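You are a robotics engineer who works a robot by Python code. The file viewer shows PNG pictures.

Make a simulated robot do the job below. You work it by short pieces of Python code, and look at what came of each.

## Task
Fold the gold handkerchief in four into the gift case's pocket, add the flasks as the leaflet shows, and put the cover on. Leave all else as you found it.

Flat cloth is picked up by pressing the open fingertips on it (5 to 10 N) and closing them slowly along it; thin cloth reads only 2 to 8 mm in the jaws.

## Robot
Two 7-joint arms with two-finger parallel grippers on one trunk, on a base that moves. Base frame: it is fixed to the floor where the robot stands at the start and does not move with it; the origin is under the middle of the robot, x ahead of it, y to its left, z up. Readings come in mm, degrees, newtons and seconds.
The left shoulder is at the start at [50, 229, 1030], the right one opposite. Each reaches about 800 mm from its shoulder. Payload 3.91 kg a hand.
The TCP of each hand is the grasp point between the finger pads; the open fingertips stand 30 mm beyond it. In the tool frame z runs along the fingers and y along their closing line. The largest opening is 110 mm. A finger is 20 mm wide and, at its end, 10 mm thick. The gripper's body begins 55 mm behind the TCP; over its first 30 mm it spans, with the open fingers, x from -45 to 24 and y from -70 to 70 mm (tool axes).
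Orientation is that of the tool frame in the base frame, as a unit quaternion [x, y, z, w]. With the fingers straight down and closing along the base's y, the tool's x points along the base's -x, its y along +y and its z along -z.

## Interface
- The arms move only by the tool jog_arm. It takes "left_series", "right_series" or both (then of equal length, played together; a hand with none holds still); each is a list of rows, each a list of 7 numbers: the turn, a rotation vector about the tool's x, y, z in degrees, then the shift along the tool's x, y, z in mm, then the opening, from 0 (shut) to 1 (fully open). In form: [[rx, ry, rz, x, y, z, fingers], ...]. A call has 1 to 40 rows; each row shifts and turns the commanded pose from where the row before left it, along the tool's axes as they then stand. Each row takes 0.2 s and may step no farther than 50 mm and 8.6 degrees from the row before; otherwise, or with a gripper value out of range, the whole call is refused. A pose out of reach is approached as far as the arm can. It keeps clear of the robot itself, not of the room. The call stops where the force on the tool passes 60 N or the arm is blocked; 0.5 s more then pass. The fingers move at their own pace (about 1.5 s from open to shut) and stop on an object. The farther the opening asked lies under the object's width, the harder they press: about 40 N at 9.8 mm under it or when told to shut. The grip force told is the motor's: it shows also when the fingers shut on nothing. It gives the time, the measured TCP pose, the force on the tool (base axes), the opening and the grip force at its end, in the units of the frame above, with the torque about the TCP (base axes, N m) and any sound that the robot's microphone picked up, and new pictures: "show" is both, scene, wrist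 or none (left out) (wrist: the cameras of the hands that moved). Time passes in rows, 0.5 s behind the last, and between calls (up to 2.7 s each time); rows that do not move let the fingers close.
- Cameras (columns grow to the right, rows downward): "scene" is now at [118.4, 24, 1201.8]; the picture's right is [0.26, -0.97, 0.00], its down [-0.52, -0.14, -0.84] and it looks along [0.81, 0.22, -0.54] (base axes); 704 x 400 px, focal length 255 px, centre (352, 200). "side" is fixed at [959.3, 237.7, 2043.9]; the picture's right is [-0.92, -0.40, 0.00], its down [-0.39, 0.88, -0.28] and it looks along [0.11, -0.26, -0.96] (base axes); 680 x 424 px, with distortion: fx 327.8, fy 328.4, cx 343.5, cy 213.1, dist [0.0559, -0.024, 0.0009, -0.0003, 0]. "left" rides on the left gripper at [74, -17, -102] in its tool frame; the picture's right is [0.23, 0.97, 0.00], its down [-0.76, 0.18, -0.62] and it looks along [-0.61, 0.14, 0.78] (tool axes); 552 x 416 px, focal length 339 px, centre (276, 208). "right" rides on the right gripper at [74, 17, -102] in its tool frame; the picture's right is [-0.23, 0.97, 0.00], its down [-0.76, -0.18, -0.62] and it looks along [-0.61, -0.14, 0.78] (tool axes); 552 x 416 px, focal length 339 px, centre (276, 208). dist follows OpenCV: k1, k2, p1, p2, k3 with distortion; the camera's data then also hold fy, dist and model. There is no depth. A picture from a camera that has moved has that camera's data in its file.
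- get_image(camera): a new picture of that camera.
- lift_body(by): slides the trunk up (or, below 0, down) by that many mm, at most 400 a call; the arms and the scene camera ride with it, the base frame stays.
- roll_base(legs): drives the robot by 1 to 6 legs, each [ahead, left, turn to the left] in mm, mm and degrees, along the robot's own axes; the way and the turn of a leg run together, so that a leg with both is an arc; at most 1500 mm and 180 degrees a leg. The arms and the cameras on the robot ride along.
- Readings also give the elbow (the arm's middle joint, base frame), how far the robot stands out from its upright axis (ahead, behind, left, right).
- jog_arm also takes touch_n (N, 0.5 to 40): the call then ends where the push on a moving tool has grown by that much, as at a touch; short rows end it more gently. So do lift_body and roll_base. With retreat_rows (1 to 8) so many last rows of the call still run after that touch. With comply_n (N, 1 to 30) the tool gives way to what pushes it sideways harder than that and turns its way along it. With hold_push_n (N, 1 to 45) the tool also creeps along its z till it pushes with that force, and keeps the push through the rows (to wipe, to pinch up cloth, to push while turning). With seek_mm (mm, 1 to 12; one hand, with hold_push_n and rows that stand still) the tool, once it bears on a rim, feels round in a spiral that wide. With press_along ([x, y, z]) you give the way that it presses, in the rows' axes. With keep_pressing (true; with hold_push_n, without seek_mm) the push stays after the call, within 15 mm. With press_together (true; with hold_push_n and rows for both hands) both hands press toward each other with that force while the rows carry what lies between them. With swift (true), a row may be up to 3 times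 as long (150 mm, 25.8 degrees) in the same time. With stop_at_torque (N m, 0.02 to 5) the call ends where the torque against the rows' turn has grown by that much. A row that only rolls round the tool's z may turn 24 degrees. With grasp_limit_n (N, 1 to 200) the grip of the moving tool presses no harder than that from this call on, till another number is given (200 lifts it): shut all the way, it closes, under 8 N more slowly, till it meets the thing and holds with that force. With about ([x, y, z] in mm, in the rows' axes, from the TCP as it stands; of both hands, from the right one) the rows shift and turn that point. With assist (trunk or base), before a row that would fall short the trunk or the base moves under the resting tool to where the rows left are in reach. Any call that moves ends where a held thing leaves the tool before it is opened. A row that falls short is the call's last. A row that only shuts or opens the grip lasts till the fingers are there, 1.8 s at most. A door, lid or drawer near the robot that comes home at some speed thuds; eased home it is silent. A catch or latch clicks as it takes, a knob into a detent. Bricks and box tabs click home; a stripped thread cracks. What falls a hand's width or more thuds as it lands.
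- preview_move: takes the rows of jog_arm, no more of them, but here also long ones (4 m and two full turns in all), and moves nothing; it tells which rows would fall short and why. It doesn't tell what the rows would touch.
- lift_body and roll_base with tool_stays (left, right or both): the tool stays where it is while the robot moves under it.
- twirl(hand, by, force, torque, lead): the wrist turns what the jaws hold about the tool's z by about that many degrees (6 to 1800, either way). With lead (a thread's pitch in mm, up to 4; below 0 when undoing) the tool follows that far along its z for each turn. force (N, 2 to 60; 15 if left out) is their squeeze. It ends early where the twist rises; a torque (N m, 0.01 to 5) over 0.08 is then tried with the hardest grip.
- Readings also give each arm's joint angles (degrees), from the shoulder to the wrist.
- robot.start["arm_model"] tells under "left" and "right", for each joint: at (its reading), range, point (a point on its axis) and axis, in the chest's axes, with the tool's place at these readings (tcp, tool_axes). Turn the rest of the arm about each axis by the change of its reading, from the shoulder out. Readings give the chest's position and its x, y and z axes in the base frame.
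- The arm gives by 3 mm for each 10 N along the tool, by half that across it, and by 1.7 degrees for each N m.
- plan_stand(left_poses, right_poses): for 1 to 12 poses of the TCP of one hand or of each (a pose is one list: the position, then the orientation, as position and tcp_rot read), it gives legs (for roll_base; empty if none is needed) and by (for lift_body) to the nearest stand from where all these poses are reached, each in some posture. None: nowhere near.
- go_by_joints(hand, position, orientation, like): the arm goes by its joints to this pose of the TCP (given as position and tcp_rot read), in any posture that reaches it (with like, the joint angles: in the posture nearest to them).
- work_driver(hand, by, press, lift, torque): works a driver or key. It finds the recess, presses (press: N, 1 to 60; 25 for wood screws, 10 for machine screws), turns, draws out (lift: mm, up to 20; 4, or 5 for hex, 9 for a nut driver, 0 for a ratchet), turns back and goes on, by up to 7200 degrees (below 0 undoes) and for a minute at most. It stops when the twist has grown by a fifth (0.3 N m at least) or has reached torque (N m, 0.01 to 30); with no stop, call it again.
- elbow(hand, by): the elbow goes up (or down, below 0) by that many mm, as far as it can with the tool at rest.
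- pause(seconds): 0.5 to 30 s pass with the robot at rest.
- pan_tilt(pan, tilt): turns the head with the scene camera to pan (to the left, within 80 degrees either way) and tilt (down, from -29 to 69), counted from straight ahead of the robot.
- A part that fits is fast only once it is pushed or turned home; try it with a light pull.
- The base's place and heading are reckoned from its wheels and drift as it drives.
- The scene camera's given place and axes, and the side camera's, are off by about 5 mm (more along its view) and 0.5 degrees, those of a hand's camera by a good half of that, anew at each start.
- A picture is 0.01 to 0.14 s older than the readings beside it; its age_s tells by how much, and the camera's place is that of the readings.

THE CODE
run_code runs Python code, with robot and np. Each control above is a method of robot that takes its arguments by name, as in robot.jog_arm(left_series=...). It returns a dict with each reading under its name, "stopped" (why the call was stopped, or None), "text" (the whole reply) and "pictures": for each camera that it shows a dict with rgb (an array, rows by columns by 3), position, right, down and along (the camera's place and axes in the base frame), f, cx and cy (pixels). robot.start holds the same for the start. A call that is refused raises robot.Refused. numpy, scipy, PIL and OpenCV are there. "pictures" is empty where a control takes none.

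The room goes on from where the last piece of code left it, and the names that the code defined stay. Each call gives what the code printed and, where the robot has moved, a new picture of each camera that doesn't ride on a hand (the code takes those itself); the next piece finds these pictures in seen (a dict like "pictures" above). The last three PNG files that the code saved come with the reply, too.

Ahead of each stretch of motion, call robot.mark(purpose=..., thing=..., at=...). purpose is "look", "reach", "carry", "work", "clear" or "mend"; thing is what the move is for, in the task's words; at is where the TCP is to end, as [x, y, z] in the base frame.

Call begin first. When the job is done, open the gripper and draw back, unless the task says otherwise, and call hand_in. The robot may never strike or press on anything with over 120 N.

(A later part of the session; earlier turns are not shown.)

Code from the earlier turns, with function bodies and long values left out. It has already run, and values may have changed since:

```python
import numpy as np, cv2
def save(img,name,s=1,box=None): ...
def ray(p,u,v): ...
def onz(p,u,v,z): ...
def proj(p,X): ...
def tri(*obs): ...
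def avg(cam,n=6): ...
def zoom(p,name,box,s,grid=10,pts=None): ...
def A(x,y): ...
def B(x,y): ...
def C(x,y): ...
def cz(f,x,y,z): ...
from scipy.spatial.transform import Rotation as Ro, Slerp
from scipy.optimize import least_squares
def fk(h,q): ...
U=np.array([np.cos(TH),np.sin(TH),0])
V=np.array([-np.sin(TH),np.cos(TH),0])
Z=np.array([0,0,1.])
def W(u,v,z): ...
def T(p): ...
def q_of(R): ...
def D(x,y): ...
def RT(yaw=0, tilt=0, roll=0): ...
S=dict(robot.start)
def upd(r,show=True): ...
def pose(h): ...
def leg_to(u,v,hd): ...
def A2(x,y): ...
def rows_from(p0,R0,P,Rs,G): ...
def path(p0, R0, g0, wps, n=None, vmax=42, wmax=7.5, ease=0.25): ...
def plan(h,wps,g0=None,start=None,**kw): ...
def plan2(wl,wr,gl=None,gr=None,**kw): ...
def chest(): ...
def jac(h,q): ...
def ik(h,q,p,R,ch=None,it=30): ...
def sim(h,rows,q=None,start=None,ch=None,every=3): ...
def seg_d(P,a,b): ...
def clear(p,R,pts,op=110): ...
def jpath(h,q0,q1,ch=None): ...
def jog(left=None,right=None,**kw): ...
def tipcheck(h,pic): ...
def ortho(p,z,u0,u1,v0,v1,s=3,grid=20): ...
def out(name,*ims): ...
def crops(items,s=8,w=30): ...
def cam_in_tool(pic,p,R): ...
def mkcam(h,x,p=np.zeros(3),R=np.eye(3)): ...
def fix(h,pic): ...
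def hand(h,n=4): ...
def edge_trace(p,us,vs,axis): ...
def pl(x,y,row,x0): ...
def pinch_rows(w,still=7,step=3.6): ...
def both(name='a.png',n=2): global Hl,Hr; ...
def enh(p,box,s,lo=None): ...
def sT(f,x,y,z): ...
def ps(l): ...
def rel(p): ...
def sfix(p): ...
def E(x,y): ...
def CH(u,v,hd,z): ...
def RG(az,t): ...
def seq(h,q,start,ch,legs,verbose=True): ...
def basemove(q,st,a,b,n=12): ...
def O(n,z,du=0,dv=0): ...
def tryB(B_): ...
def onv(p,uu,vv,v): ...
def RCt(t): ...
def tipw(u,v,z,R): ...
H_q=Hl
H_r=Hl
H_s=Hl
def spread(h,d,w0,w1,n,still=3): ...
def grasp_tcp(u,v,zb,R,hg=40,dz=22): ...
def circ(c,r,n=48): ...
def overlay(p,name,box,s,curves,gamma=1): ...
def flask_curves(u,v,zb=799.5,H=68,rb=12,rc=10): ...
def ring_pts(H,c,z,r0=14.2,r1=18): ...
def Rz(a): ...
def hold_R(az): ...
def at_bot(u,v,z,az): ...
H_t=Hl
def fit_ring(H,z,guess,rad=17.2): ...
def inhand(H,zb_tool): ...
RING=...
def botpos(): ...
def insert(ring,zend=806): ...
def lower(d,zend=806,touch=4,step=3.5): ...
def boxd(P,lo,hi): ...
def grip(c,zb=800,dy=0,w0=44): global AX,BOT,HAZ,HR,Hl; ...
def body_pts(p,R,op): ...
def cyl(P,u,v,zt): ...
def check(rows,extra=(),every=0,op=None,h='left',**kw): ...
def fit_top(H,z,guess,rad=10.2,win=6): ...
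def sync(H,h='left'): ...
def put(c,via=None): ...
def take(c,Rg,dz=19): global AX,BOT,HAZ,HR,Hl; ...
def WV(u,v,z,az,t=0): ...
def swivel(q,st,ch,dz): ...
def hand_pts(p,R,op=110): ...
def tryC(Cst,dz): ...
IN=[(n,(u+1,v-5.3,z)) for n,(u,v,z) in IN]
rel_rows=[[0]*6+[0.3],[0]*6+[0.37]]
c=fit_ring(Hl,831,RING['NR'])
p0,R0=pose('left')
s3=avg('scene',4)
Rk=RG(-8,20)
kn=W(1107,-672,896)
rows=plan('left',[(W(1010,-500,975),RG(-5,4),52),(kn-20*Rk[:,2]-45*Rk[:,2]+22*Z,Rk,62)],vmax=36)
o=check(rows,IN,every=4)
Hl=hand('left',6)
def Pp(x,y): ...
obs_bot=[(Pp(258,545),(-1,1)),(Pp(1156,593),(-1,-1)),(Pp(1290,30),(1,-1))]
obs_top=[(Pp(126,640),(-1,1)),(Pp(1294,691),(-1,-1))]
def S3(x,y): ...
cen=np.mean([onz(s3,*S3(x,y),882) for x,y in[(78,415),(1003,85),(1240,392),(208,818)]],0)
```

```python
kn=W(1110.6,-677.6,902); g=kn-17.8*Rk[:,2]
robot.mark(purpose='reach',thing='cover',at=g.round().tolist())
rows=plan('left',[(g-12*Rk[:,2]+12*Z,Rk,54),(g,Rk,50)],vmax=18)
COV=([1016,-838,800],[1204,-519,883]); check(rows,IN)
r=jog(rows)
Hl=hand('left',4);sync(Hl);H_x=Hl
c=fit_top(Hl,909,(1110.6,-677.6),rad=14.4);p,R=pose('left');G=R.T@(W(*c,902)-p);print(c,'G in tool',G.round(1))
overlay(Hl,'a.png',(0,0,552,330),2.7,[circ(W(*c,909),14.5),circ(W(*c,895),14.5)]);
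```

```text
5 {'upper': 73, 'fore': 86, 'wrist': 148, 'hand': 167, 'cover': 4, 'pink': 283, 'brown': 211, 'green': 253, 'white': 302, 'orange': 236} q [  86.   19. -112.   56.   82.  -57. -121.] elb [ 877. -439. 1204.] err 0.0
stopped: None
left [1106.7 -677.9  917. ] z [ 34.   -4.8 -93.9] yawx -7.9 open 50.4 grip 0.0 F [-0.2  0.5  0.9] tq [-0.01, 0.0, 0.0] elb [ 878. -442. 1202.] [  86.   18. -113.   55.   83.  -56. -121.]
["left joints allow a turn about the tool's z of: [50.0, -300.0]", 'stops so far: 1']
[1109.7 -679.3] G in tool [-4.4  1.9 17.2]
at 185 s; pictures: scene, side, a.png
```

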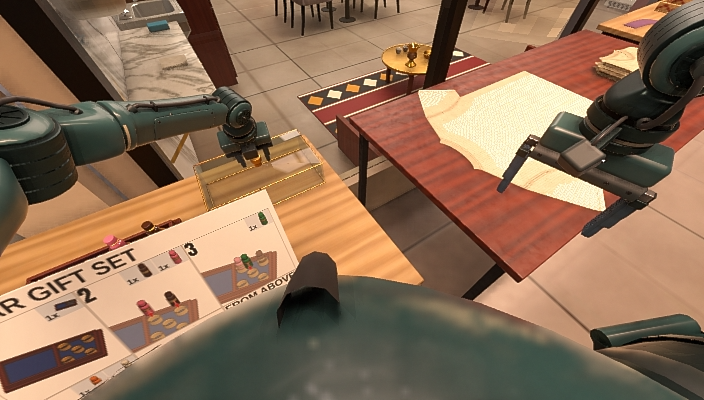

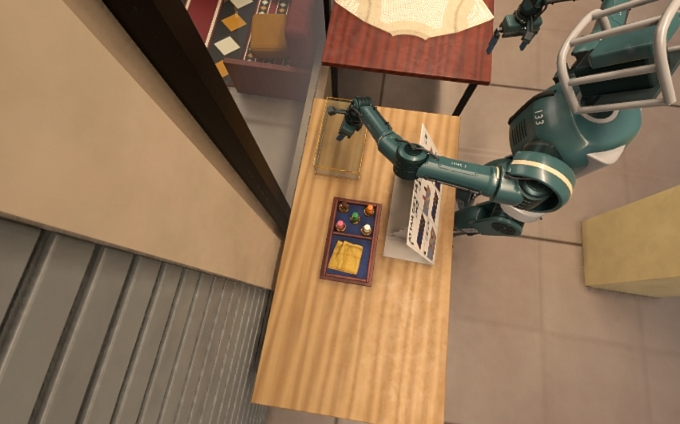

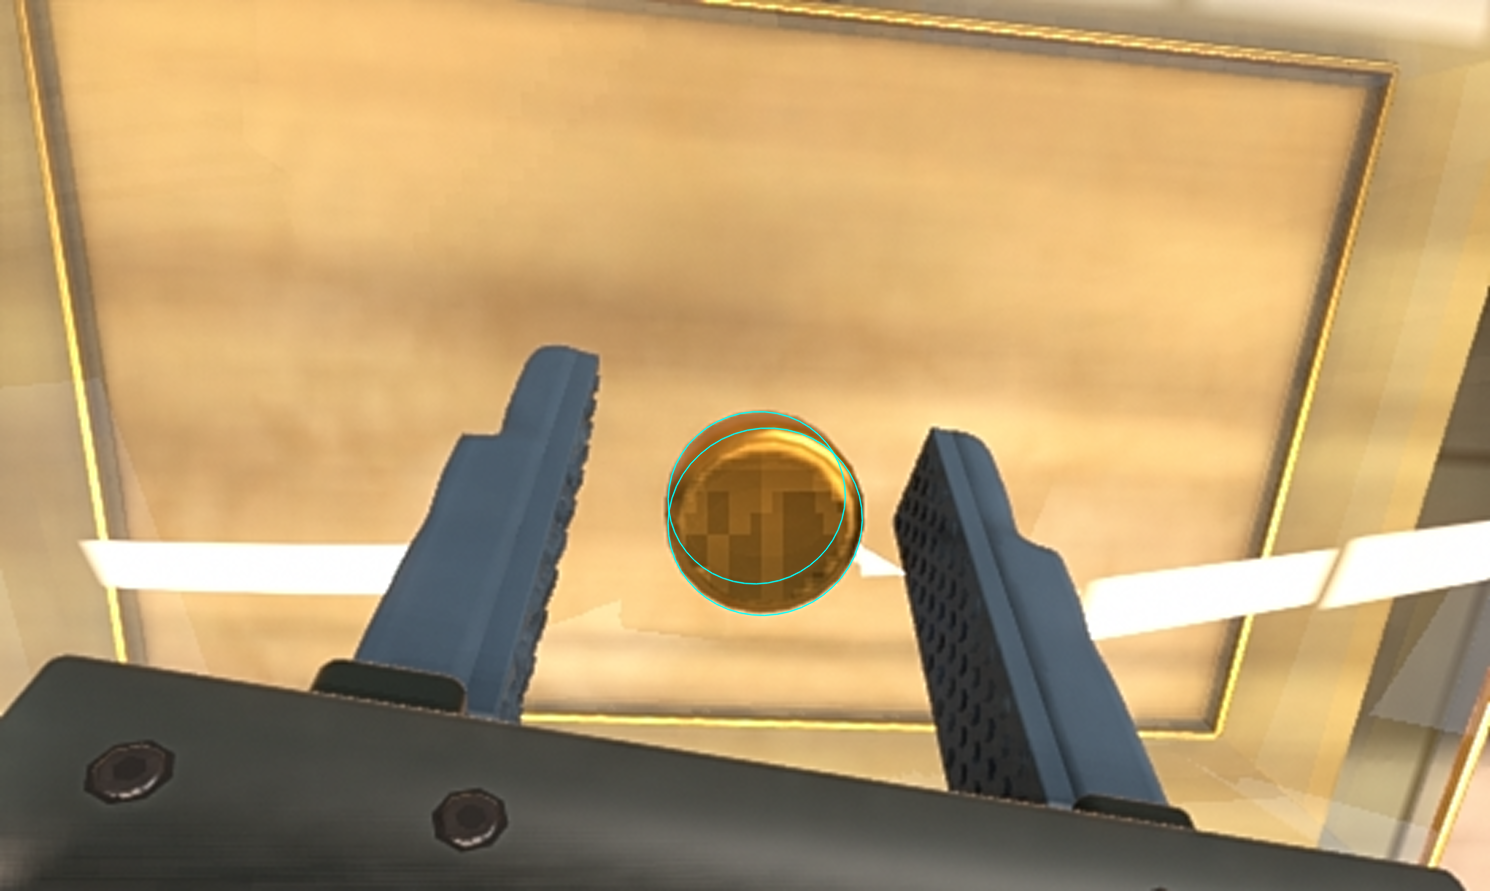

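```python
p,R=pose('left'); d=W(*c,902)-(p+R@np.array([0,0,18.5])); d[2]=0; d=R.T@d; print(d)
r=jog([[0,0,0,*(d*0.6).tolist(),0.42],[0,0,0,*(d*0.4).tolist(),0.36],[0]*6+[0.31],[0]*7,[0]*7],grasp_limit_n=45)
Hl=hand('left',6);sync(Hl);H_y=Hl
from scipy.ndimage import map_coordinates
def rim_pts(H,p,R,Lh=156.7,Wh=91.3,win=5,dbg=False):
    # brass rim points; p,R: guess of the cover's frame (origin at rim centre, x across, y along)
    img=H['rgb'].astype(np.float32); f=img[...,0]+img[...,1]-1.6*img[...,2]; res=[]
    for side,(a,b,nrm) in dict(far=([Wh,-Lh,0],[Wh,Lh,0],[1,0,0]),near=([-Wh,-Lh,0],[-Wh,Lh,0],[-1,0,0]),left=([-Wh,Lh,0],[Wh,Lh,0],[0,1,0]),right=([-Wh,-Lh,0],[Wh,-Lh,0],[0,-1,0])).items():
        for t in np.linspace(0.05,0.95,40):
            s=np.arange(-win,win+.01,.2); X=p+(np.array(a)*(1-t)+np.array(b)*t+s[:,None]*np.array(nrm))@R.T; uv=proj(H,X)
            if uv[0].min()<2 or uv[0].max()>549 or uv[1].min()<2 or uv[1].max()>400: continue
            lum=map_coordinates(img.sum(-1),uv[::-1]-.5,order=1)
            if lum.min()<330: continue
            v=map_coordinates(f,uv[::-1]-.5,order=1); v=cv2.GaussianBlur(v[None],(0,0),4)[0]; k=v.argmax()
            if 3<k<len(s)-4 and v[k]-max(v[0],v[-1])>35: res.append((side,t,s[k],uv[:,k]))
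    return res
def fit_rim(H,p,R,free,dims=(156.7,91.3),win=5):
    P=rim_pts(H,p,R,*dims,win=win)
    def pr(x):
        y=np.zeros(8);y[free]=x; return p+R@y[:3],R@Ro.from_rotvec(y[3:6],degrees=True).as_matrix(),dims[0]+y[6],dims[1]+y[7]
    def res(x):
        pp,RR,L,Wd=pr(x); e=[]
        for side,t,s,uv in P:
            o,dd=ray(H,*uv); o=RR.T@(o-pp);dd=RR.T@dd; X=o-dd*o[2]/dd[2]
            e.append(dict(far=X[0]-Wd,near=-X[0]-Wd,left=X[1]-L,right=-X[1]-L)[side])
        return np.array(e)
    o=least_squares(res,np.zeros(len(free)),loss='soft_l1',f_scale=0.3)
    print({k:sum(1 for a in P if a[0]==k) for k in('far','near','left','right')},'x',o.x.round(2),'med res',np.median(np.abs(o.fun)).round(2))
    return pr(o.x),P
def rect(p,R,L,Wd,z=0):
    c=[np.array([Wd,L,z]),np.array([Wd,-L,z]),np.array([-Wd,-L,z]),np.array([-Wd,L,z])]
    return p+np.vstack([np.linspace(c[i],c[(i+1)%4],20) for i in range(4)])@R.T
RTab=np.column_stack([U,V,Z])
(pc,Rc,Lh,Wh),P=fit_rim(Hl,W(1109.7,-679,801.5),RTab,[0,1,5,6,7])
print(T(pc),Lh,Wh)
overlay(Hl,'a.png',(0,0,552,330),2.7,[rect(pc,Rc,Lh,Wh)]);
```

```text
[-4.27939153  1.8984538  -1.56277003]
stopped: None
left [1103.2 -679.8  917. ] z [ 34.1  -5.2 -93.9] yawx -8.4 open 29.0 grip 39.8 F [ 0.1  0.6 -0.3] tq [0.02, 0.02, 0.01] elb [ 879. -442. 1205.] [  86.   19. -113.   56.   82.  -56. -121.]
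["left joints allow a turn about the tool's z of: [50.0, -300.0]", 'stops so far: 1']
{'far': 0, 'near': 9, 'left': 20, 'right': 0} x [-0.34  4.89  0.07 -4.65  1.61] med res 0.08
[1109.4 -674.1  801.5] 152.04986310689696 92.90738389179461
at 186 s; pictures: scene, side, a.png
```

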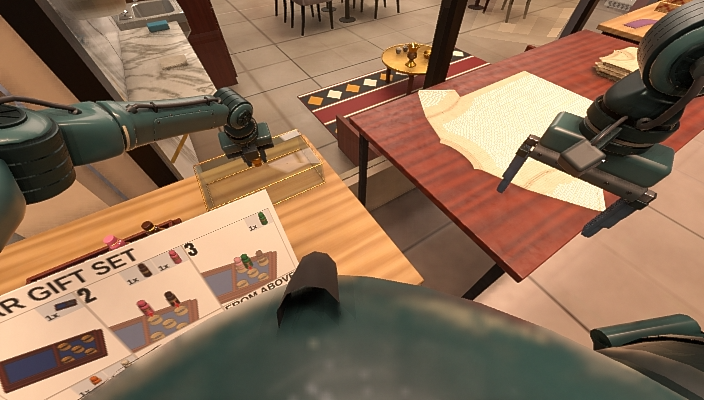

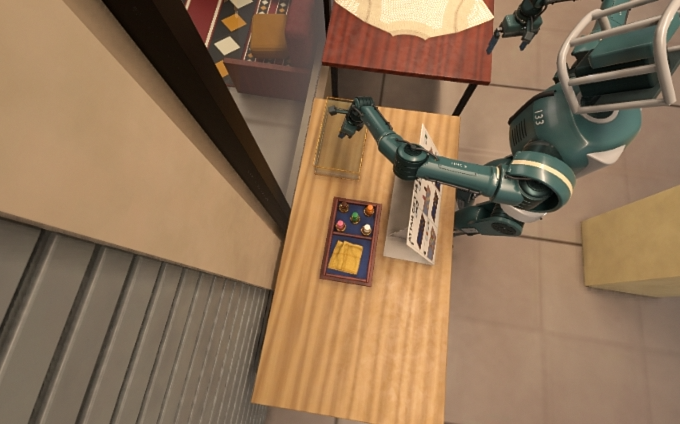

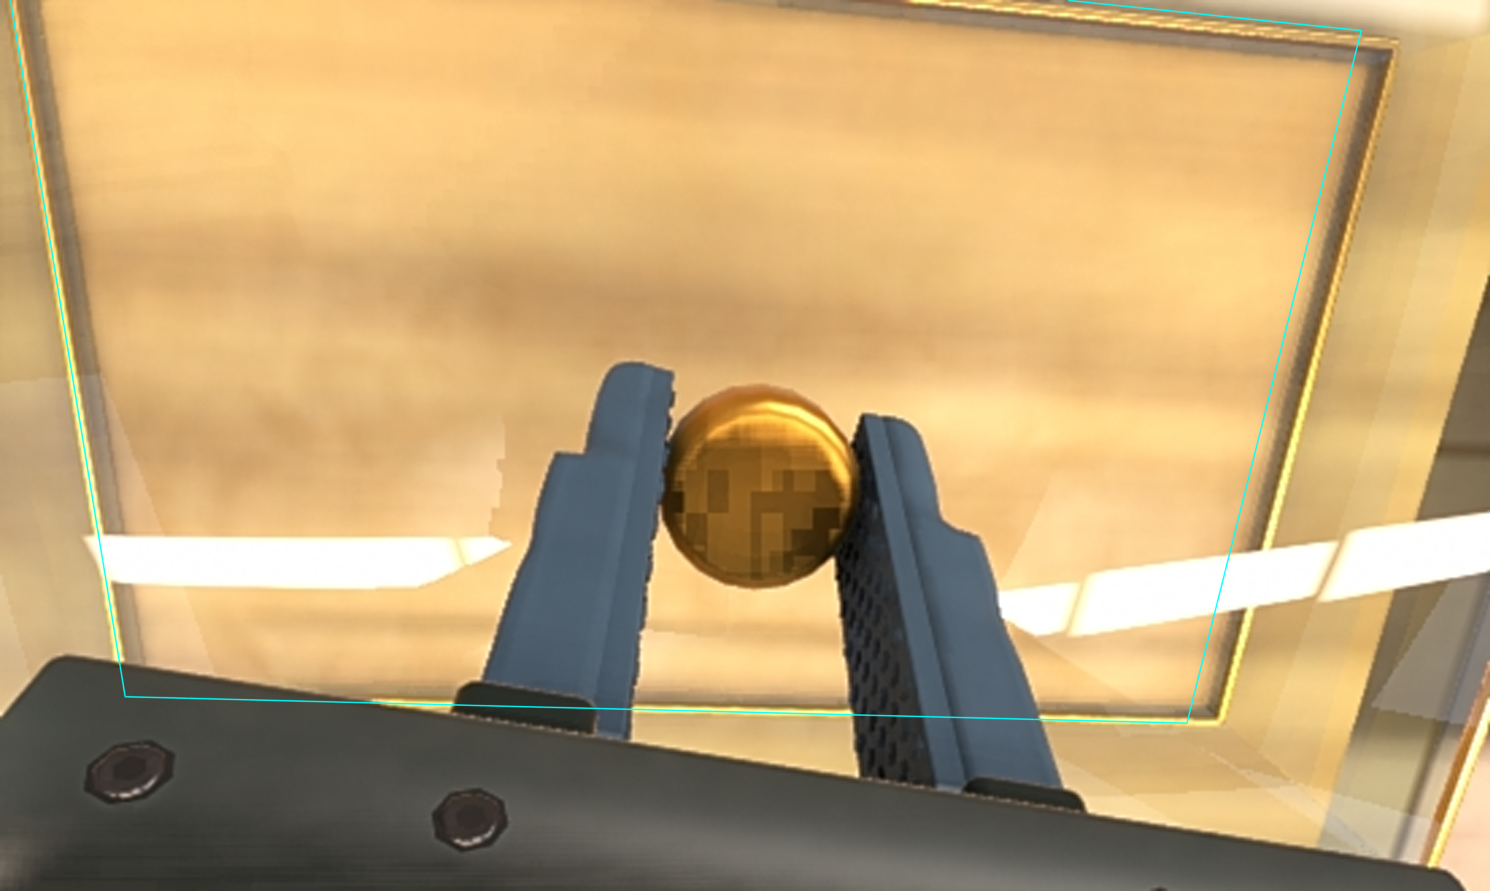

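```python
pts={k:T(onz(Hl,*Pp(*v),801.5)) for k,v in dict(FR=(1394,47),NR=(1221,720),L0=(16,0),L1=(121,655),N0=(400,703),F0=(915,2)).items()}
print(pts)
ck=fit_top(Hl,909,(1109.7,-679.3),rad=14.5);print('knob',ck)
out('a.png',ortho(Hl,801.5,1000,1220,-850,-505,4.2,grid=10))
out('b.png',ortho(H_t,828,1040,1115,-440,-200,5,grid=10))
out('c.png',np.vstack([ortho(H_q,828,900,960,-440,-100,4.4,grid=10),ortho(H_r,828,1060,1120,-440,-100,4.4,grid=10),ortho(H_s,828,900,1110,-440,-100,4.4,grid=10)]))
```

```text
{'FR': array([1199.7, -835.5,  801.5]), 'NR': array([1017.9, -837. ,  801.5]), 'L0': array([1182.1, -523.2,  801.5]), 'L1': array([1028.6, -522.9,  801.5]), 'N0': array([1016.4, -594.7,  801.5]), 'F0': array([1198.8, -717.7,  801.5])}
knob [1109.2 -679. ]
at 186 s; pictures: a.png, b.png, c.png
```

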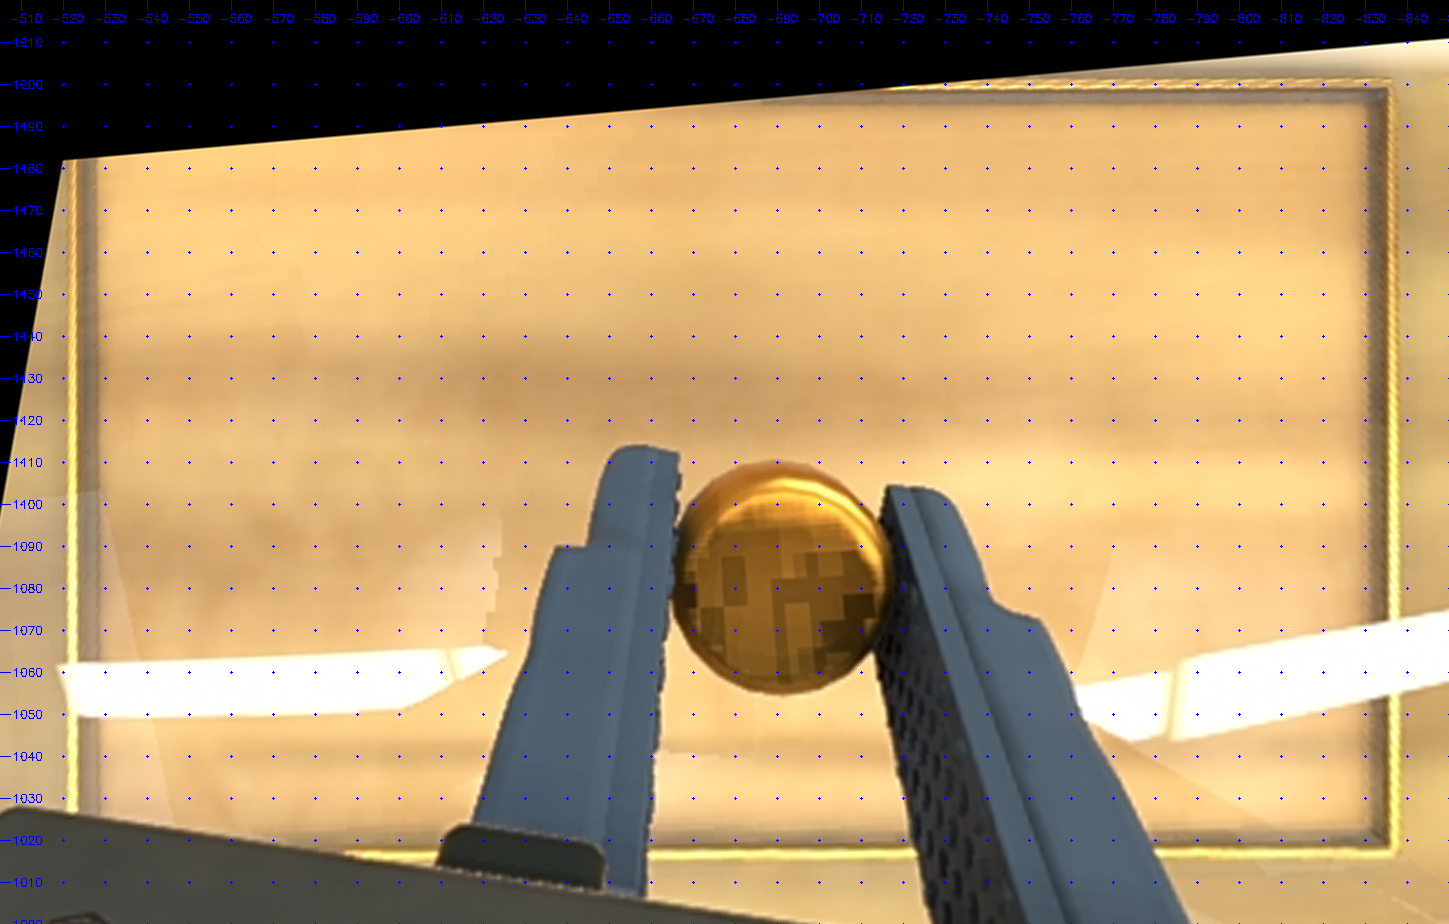

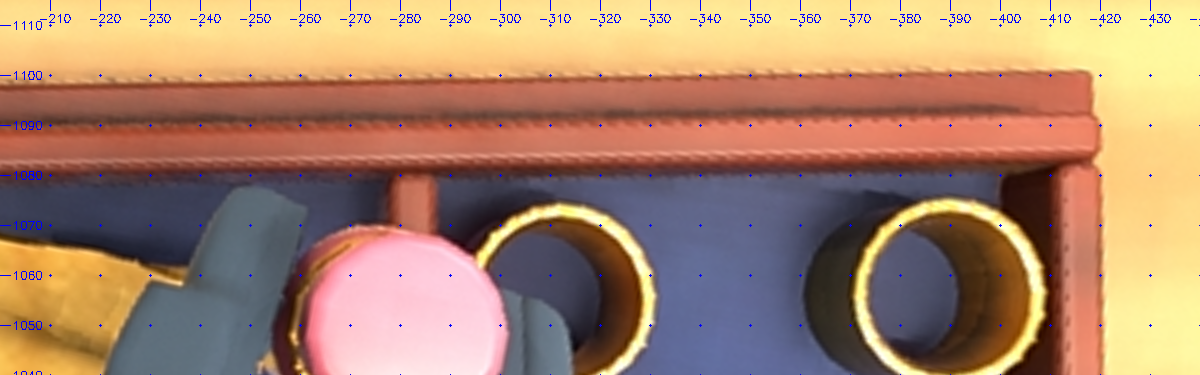

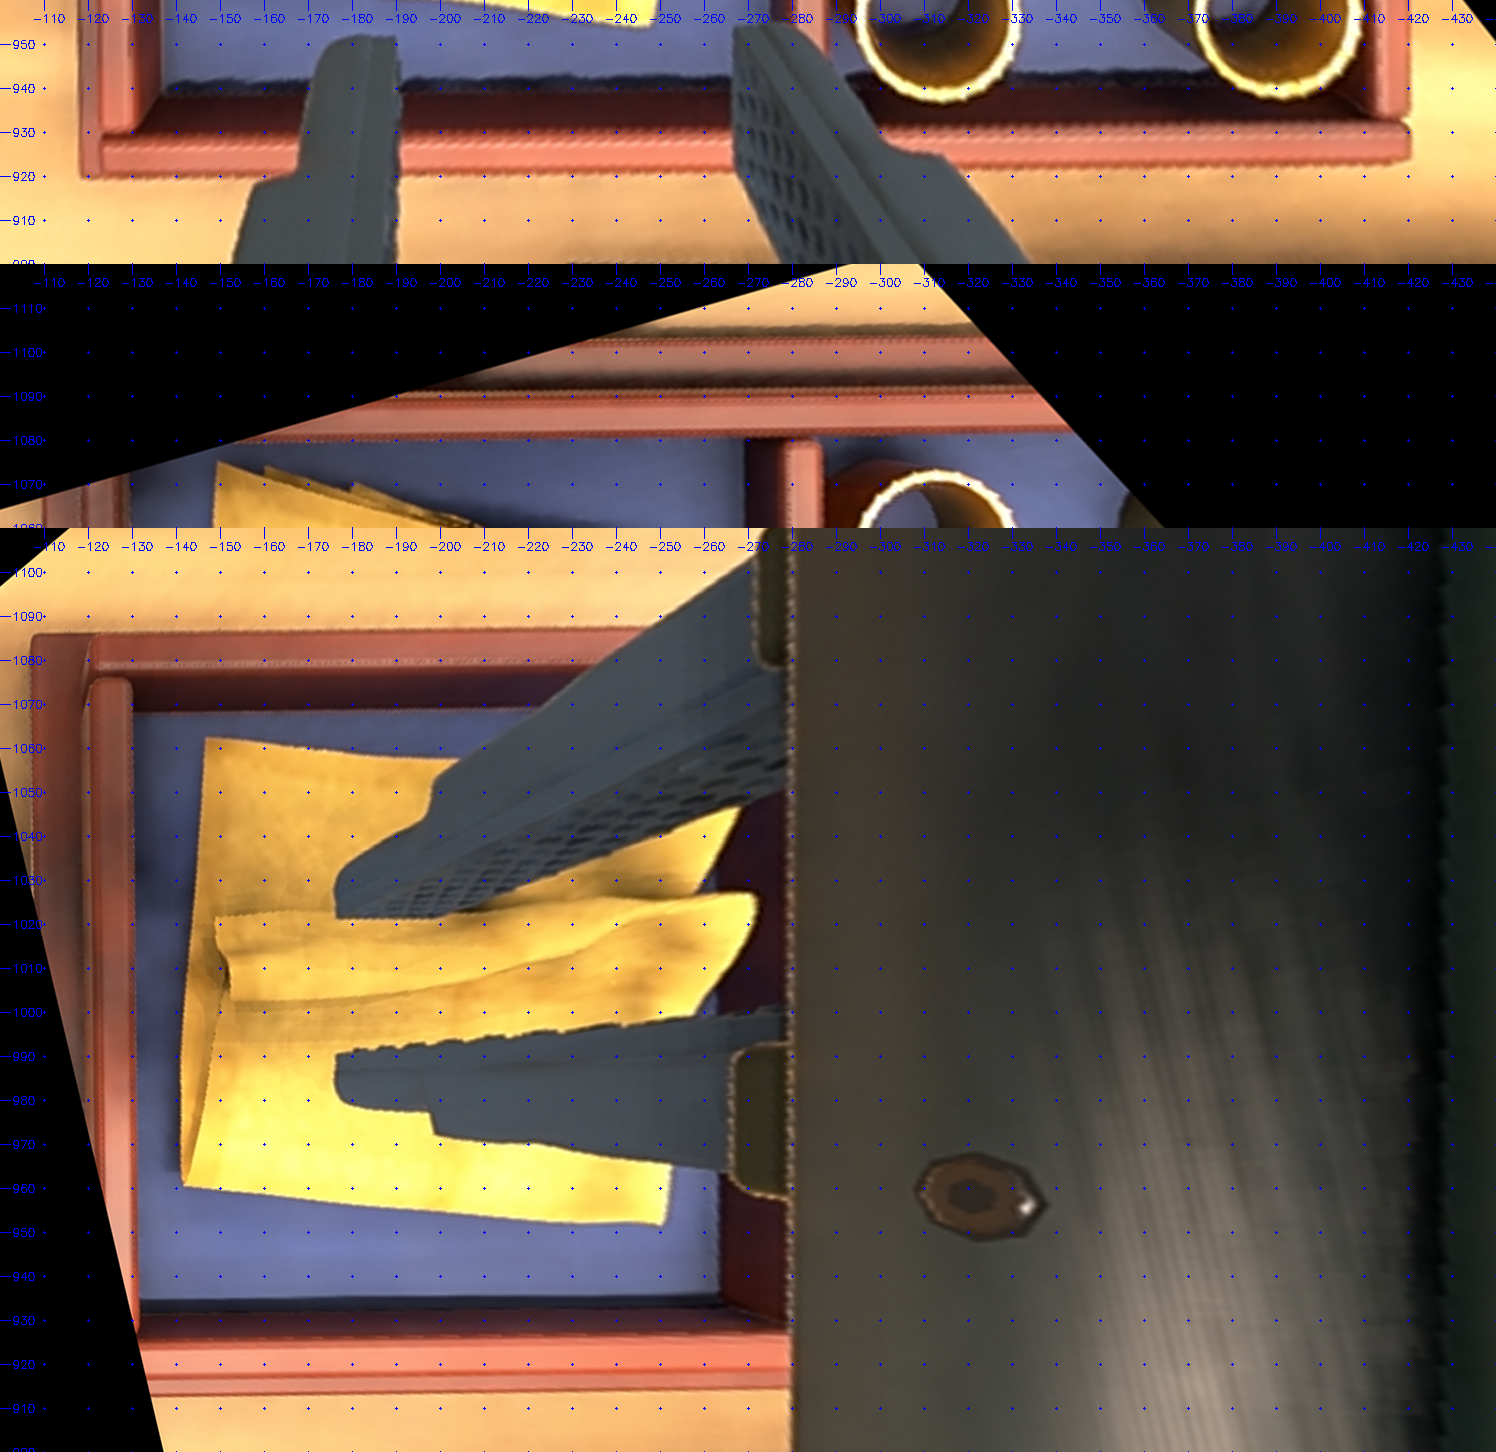

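```python
p,R=Hl['tool']; CP=R.T@(W(1108.7,-679.3,800)-p); CR=R.T@Rz(0.3)@RTab
def at_cov(u,v,z,yaw):
    R=Rz(yaw)@RTab@CR.T; return (W(u,v,z)-R@CP,R,0)
def covpos():
    p,R=pose('left'); M=R@CR; return T(p+R@CP),round(np.degrees(np.arctan2(M[:,0]@V,M[:,0]@U)),2),(T(M[:,2]*1000)[:2]*0.0573).round(2)
COV=None
robot.mark(purpose='carry',thing='cover',at=at_cov(1006.3,-276,810,0.7)[0].round().tolist())
wps=[at_cov(1108,-678,850,0.3),at_cov(1085,-610,908,0.4),at_cov(1025,-360,910,0.6),at_cov(1006.3,-276,897,0.7)]
rows=plan('left',wps,g0=0,vmax=30)
o=check(rows,every=5);print(robot.preview_move(left_series=rows)['text'])
check(plan('left',wps+[at_cov(1006.3,-276,810,0.7)],g0=0,vmax=30))
print([(T(a[0]+a[1]@CP)[1].round(),T(a[0]+a[1]@CP)[2].round()) for a in o][:14])
r=jog(rows); print(covpos())
Hl=hand('left',6);sync(Hl);H_z=Hl;p,R=Hl['tool']
overlay(Hl,'a.png',(0,0,552,330),2.7,[rect(p+R@(CP+CR[:,2]*1.5),R@CR,157.2,91.6)]);
out('b.png',ortho(Hl,828,900,1115,-450,-100,4.2,grid=10))
```

```text
5 [1096.5 -661.8  996.2] [  95.   25. -112.   67.   84.  -63. -120.] elbow [ 880. -405. 1252.] err 0.0
10 [1058.2 -530.5 1027. ] [ 104.   51. -115.   95.   80.  -65. -118.] elbow [ 847. -268. 1276.] err 0.0
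15 [1024.7 -384.4 1027.7] [ 110.   78. -118.  108.   77.  -67. -133.] elbow [ 760. -156. 1252.] err 0.0
20 [1001.9 -282.6 1016.3] [ 112.   95. -117.  108.   77.  -68. -149.] elbow [ 685. -112. 1220.] err 0.0
21 [1000.2 -274.9 1014.8] [ 112.   96. -117.  108.   77.  -68. -151.] elbow [ 680. -110. 1218.] err 0.0
21 {'upper': 78, 'fore': 85, 'wrist': 78, 'hand': 78} q [ 112.   96. -117.  108.   77.  -68. -151.] elb [ 680. -110. 1218.] err 0.0
every row is in reach
27 {'upper': 77, 'fore': 28, 'wrist': 49, 'hand': 76} q [ 104.   91. -128.  103.   72.  -50. -146.] elb [ 701. -119. 1223.] err 0.0
[(np.float64(-679.0), np.float64(809.0)), (np.float64(-679.0), np.float64(822.0)), (np.float64(-678.0), np.float64(839.0)), (np.float64(-677.0), np.float64(857.0)), (np.float64(-663.0), np.float64(878.0)), (np.float64(-637.0), np.float64(899.0)), (np.float64(-610.0), np.float64(908.0)), (np.float64(-586.0), np.float64(908.0)), (np.float64(-559.0), np.float64(909.0)), (np.float64(-532.0), np.float64(909.0)), (np.float64(-503.0), np.float64(910.0)), (np.float64(-474.0), np.float64(910.0)), (np.float64(-444.0), np.float64(910.0)), (np.float64(-415.0), np.float64(910.0))]
stopped: None
left [ 998.2 -279.1 1012.8] z [ 33.9  -5.  -93.9] yawx -7.9 open 29.0 grip 40.1 F [ 0.5 -0.3 -6.9] tq [-0.04, 0.05, 0.0] elb [ 678. -110. 1222.] [ 106.   96. -113.  109.   76.  -67. -150.]
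["left joints allow a turn about the tool's z of: [20.0, -320.0]", 'stops so far: 1']
(array([1004.4, -280.4,  895.1]), np.float64(0.81), array([-0.03,  0.1 ]))
at 191 s; pictures: scene, side, a.png, b.png
```

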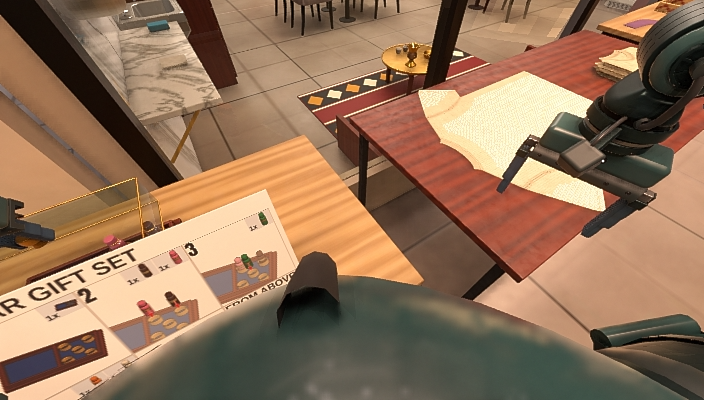

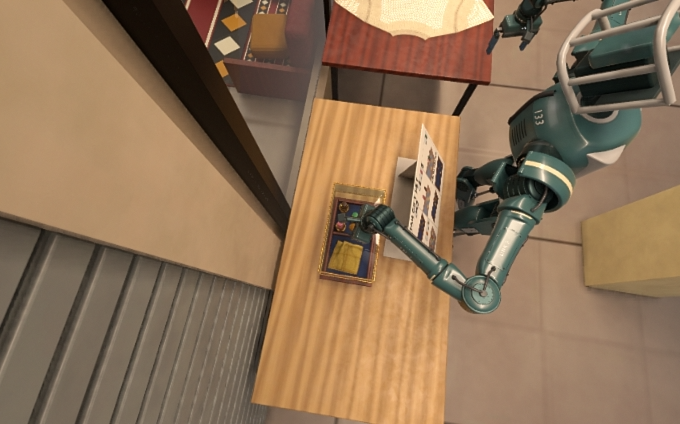

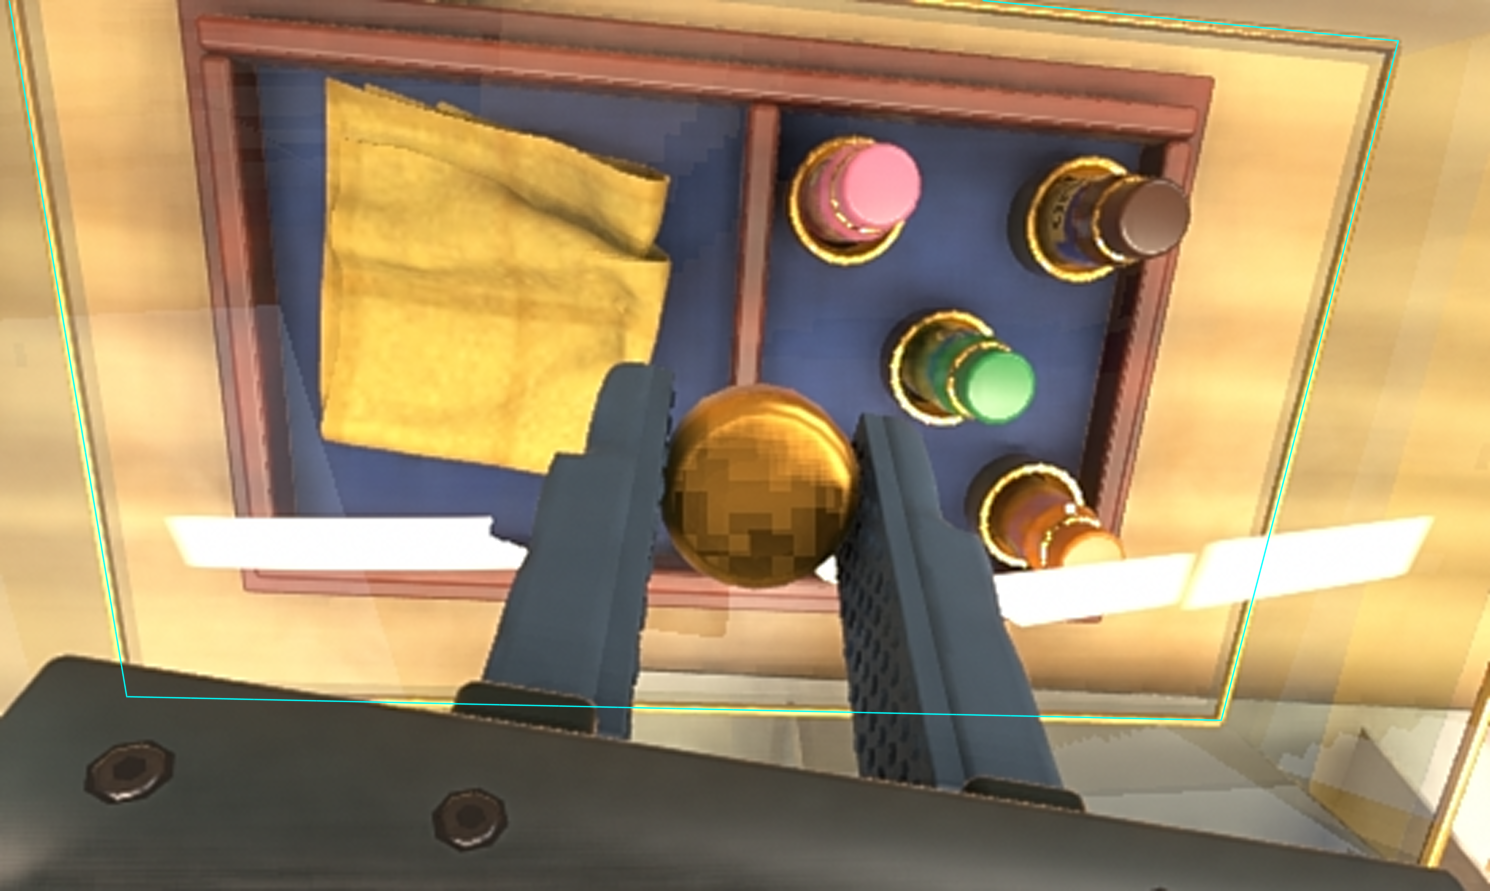

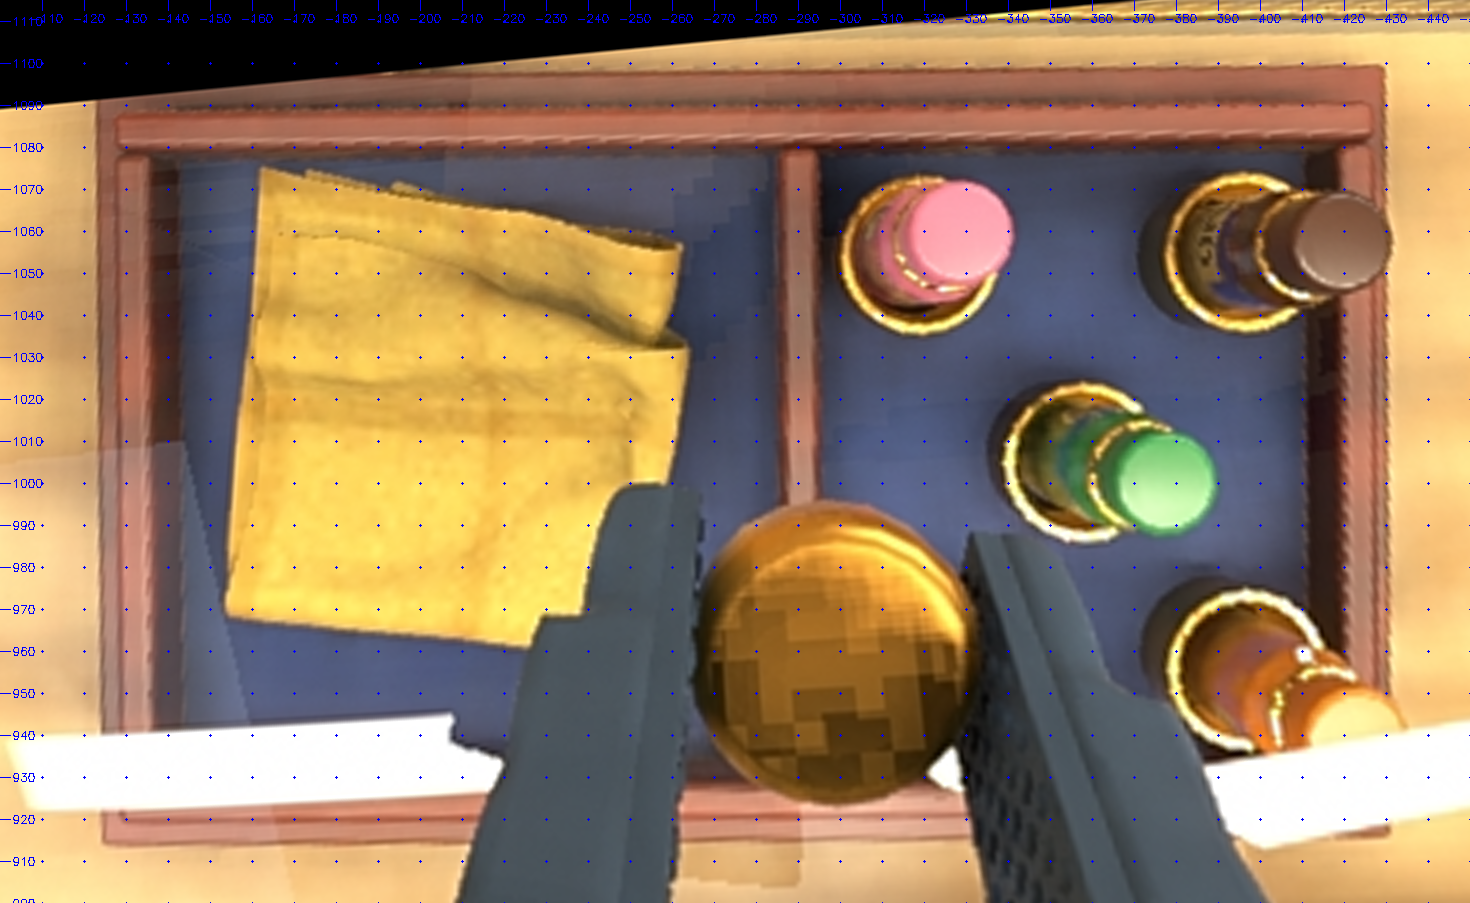

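```python
print(covpos())
Hq=hand('left',4); sync(Hq)
print(covpos())
rows=plan('left',[at_cov(1005,-277.3,835,0.5)],g0=0,vmax=12)
print(np.round(rows,2))
try:
    print(check(rows,None))
except Exception as e:
    print('err',e)
from PIL import Image
Image.fromarray(np.clip(Hq['rgb'],0,255).astype(np.uint8)).resize((1104,832),Image.LANCZOS).save('hq.png')
```

```text
(array([1003.3, -278.6,  896.6]), np.float64(0.72), array([-0.06,  0.1 ]))
(array([1003.3, -278.6,  896.6]), np.float64(0.72), array([-0.06,  0.1 ]))
[[ 0.000e+00 -1.000e-02  2.000e-02 -1.850e+00 -1.500e-01  5.530e+00
   0.000e+00]
 [ 0.000e+00 -2.000e-02  5.000e-02 -3.960e+00 -3.200e-01  1.184e+01
   0.000e+00]
 [ 0.000e+00 -2.000e-02  5.000e-02 -3.960e+00 -3.200e-01  1.184e+01
   0.000e+00]
 [ 0.000e+00 -2.000e-02  5.000e-02 -3.960e+00 -3.100e-01  1.184e+01
   0.000e+00]
 [ 0.000e+00 -2.000e-02  5.000e-02 -3.960e+00 -3.100e-01  1.184e+01
   0.000e+00]
 [ 0.000e+00 -1.000e-02  2.000e-02 -1.840e+00 -1.400e-01  5.530e+00
   0.000e+00]]
err 'NoneType' object is not iterable
at 191 s; pictures: hq.png
```

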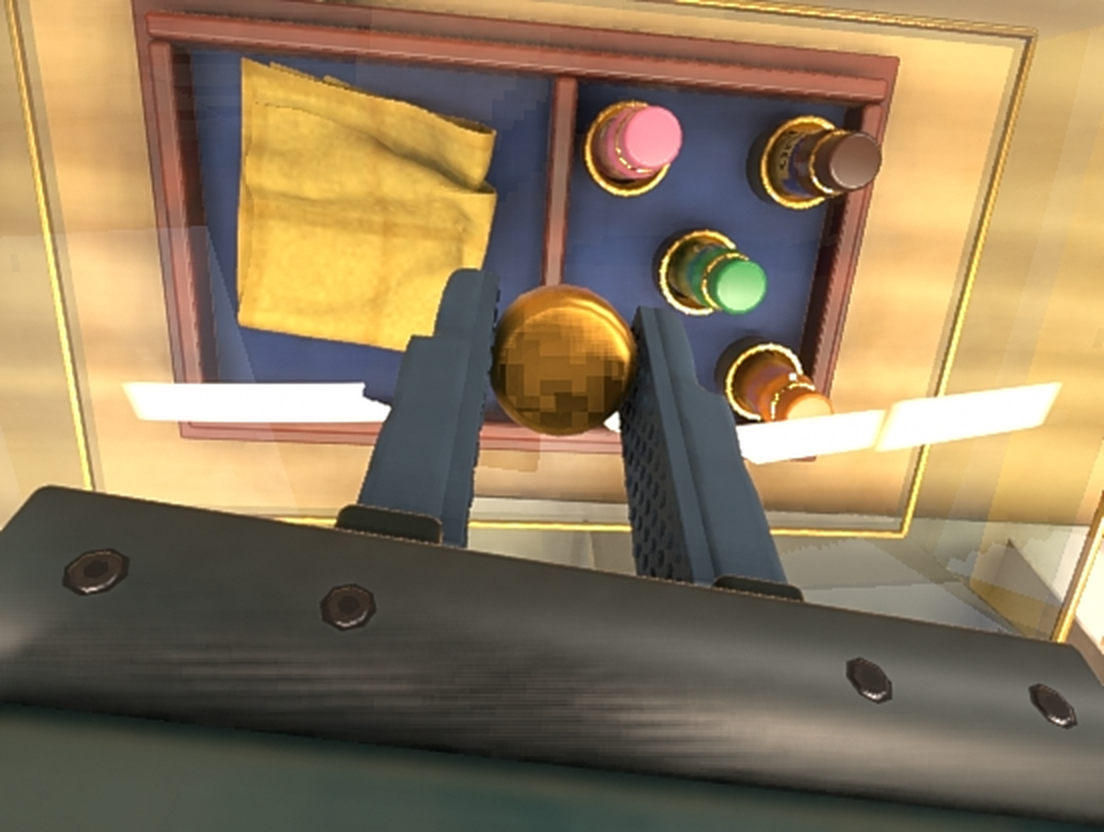

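```python
o=check(rows)
rows2=plan('left',[at_cov(1005,-277.3,809,0.5)],g0=0,vmax=12)
o=check(rows2)
im=ortho(Hq,828,890,1120,-460,-95,3)
out('o1.png',im)
p,R=pose('left')
print(CP,CR)
```

```text
6 {'upper': 173, 'fore': 44, 'wrist': 56, 'hand': 73} q [ 101.   93. -120.  105.   73.  -55. -147.] elb [ 692. -114. 1223.] err 0.0
8 {'upper': 167, 'fore': 27, 'wrist': 47, 'hand': 73} q [  99.   91. -122.  104.   72.  -50. -145.] elb [ 701. -118. 1224.] err 0.0
[-3.45191713e+01  1.02054347e-01  1.12736677e+02] [[ 0.92871821 -0.14243464  0.34233736]
 [-0.15212717 -0.98835982  0.00147984]
 [ 0.33814171 -0.05345317 -0.93957594]]
at 191 s; pictures: o1.png
```

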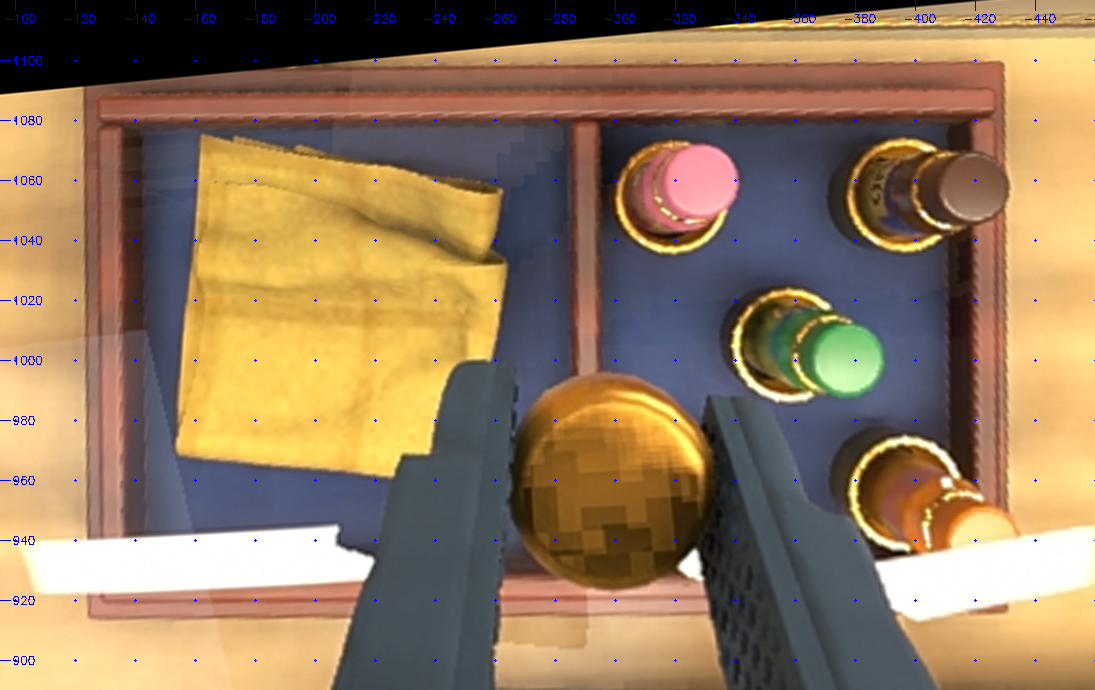

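```python
wp=at_cov(1005,-277.3,836,0.5)
robot.mark(purpose='carry',thing='cover',at=[float(x) for x in at_cov(1005,-277.3,809,0.5)[0]])
rows=plan('left',[wp],g0=0,vmax=10)
r=jog(rows)
Hl=hand('left',6); sync(Hl); print(covpos())
p,R=pose('left')
cur=[rect(p+R@(CP+CR[:,2]*1.5),R@CR,157.2,91.6)]
overlay(Hl,'ov.png',[0,0,552,300],2.5,cur)
out('o1.png',ortho(Hl,828,890,1120,-460,-95,3))
Image.fromarray(np.clip(Hl['rgb'],0,255).astype(np.uint8)).resize((1380,1040),Image.LANCZOS).save('hq.png')
```

```text
stopped: None
left [ 998.4 -276.7  952.5] z [ 33.9  -5.1 -93.9] yawx -8.0 open 29.0 grip 40.0 F [-0.2  0.1 -7.2] tq [-0.01, 0.03, 0.02] elb [ 691. -116. 1227.] [ 100.   93. -118.  106.   73.  -55. -147.]
["left joints allow a turn about the tool's z of: [20.0, -320.0]", 'stops so far: 1']
(array([1005.8, -275.4,  835.9]), np.float64(0.65), array([-0.01,  0.1 ]))
at 193 s; pictures: scene, side, ov.png, o1.png, hq.png
```

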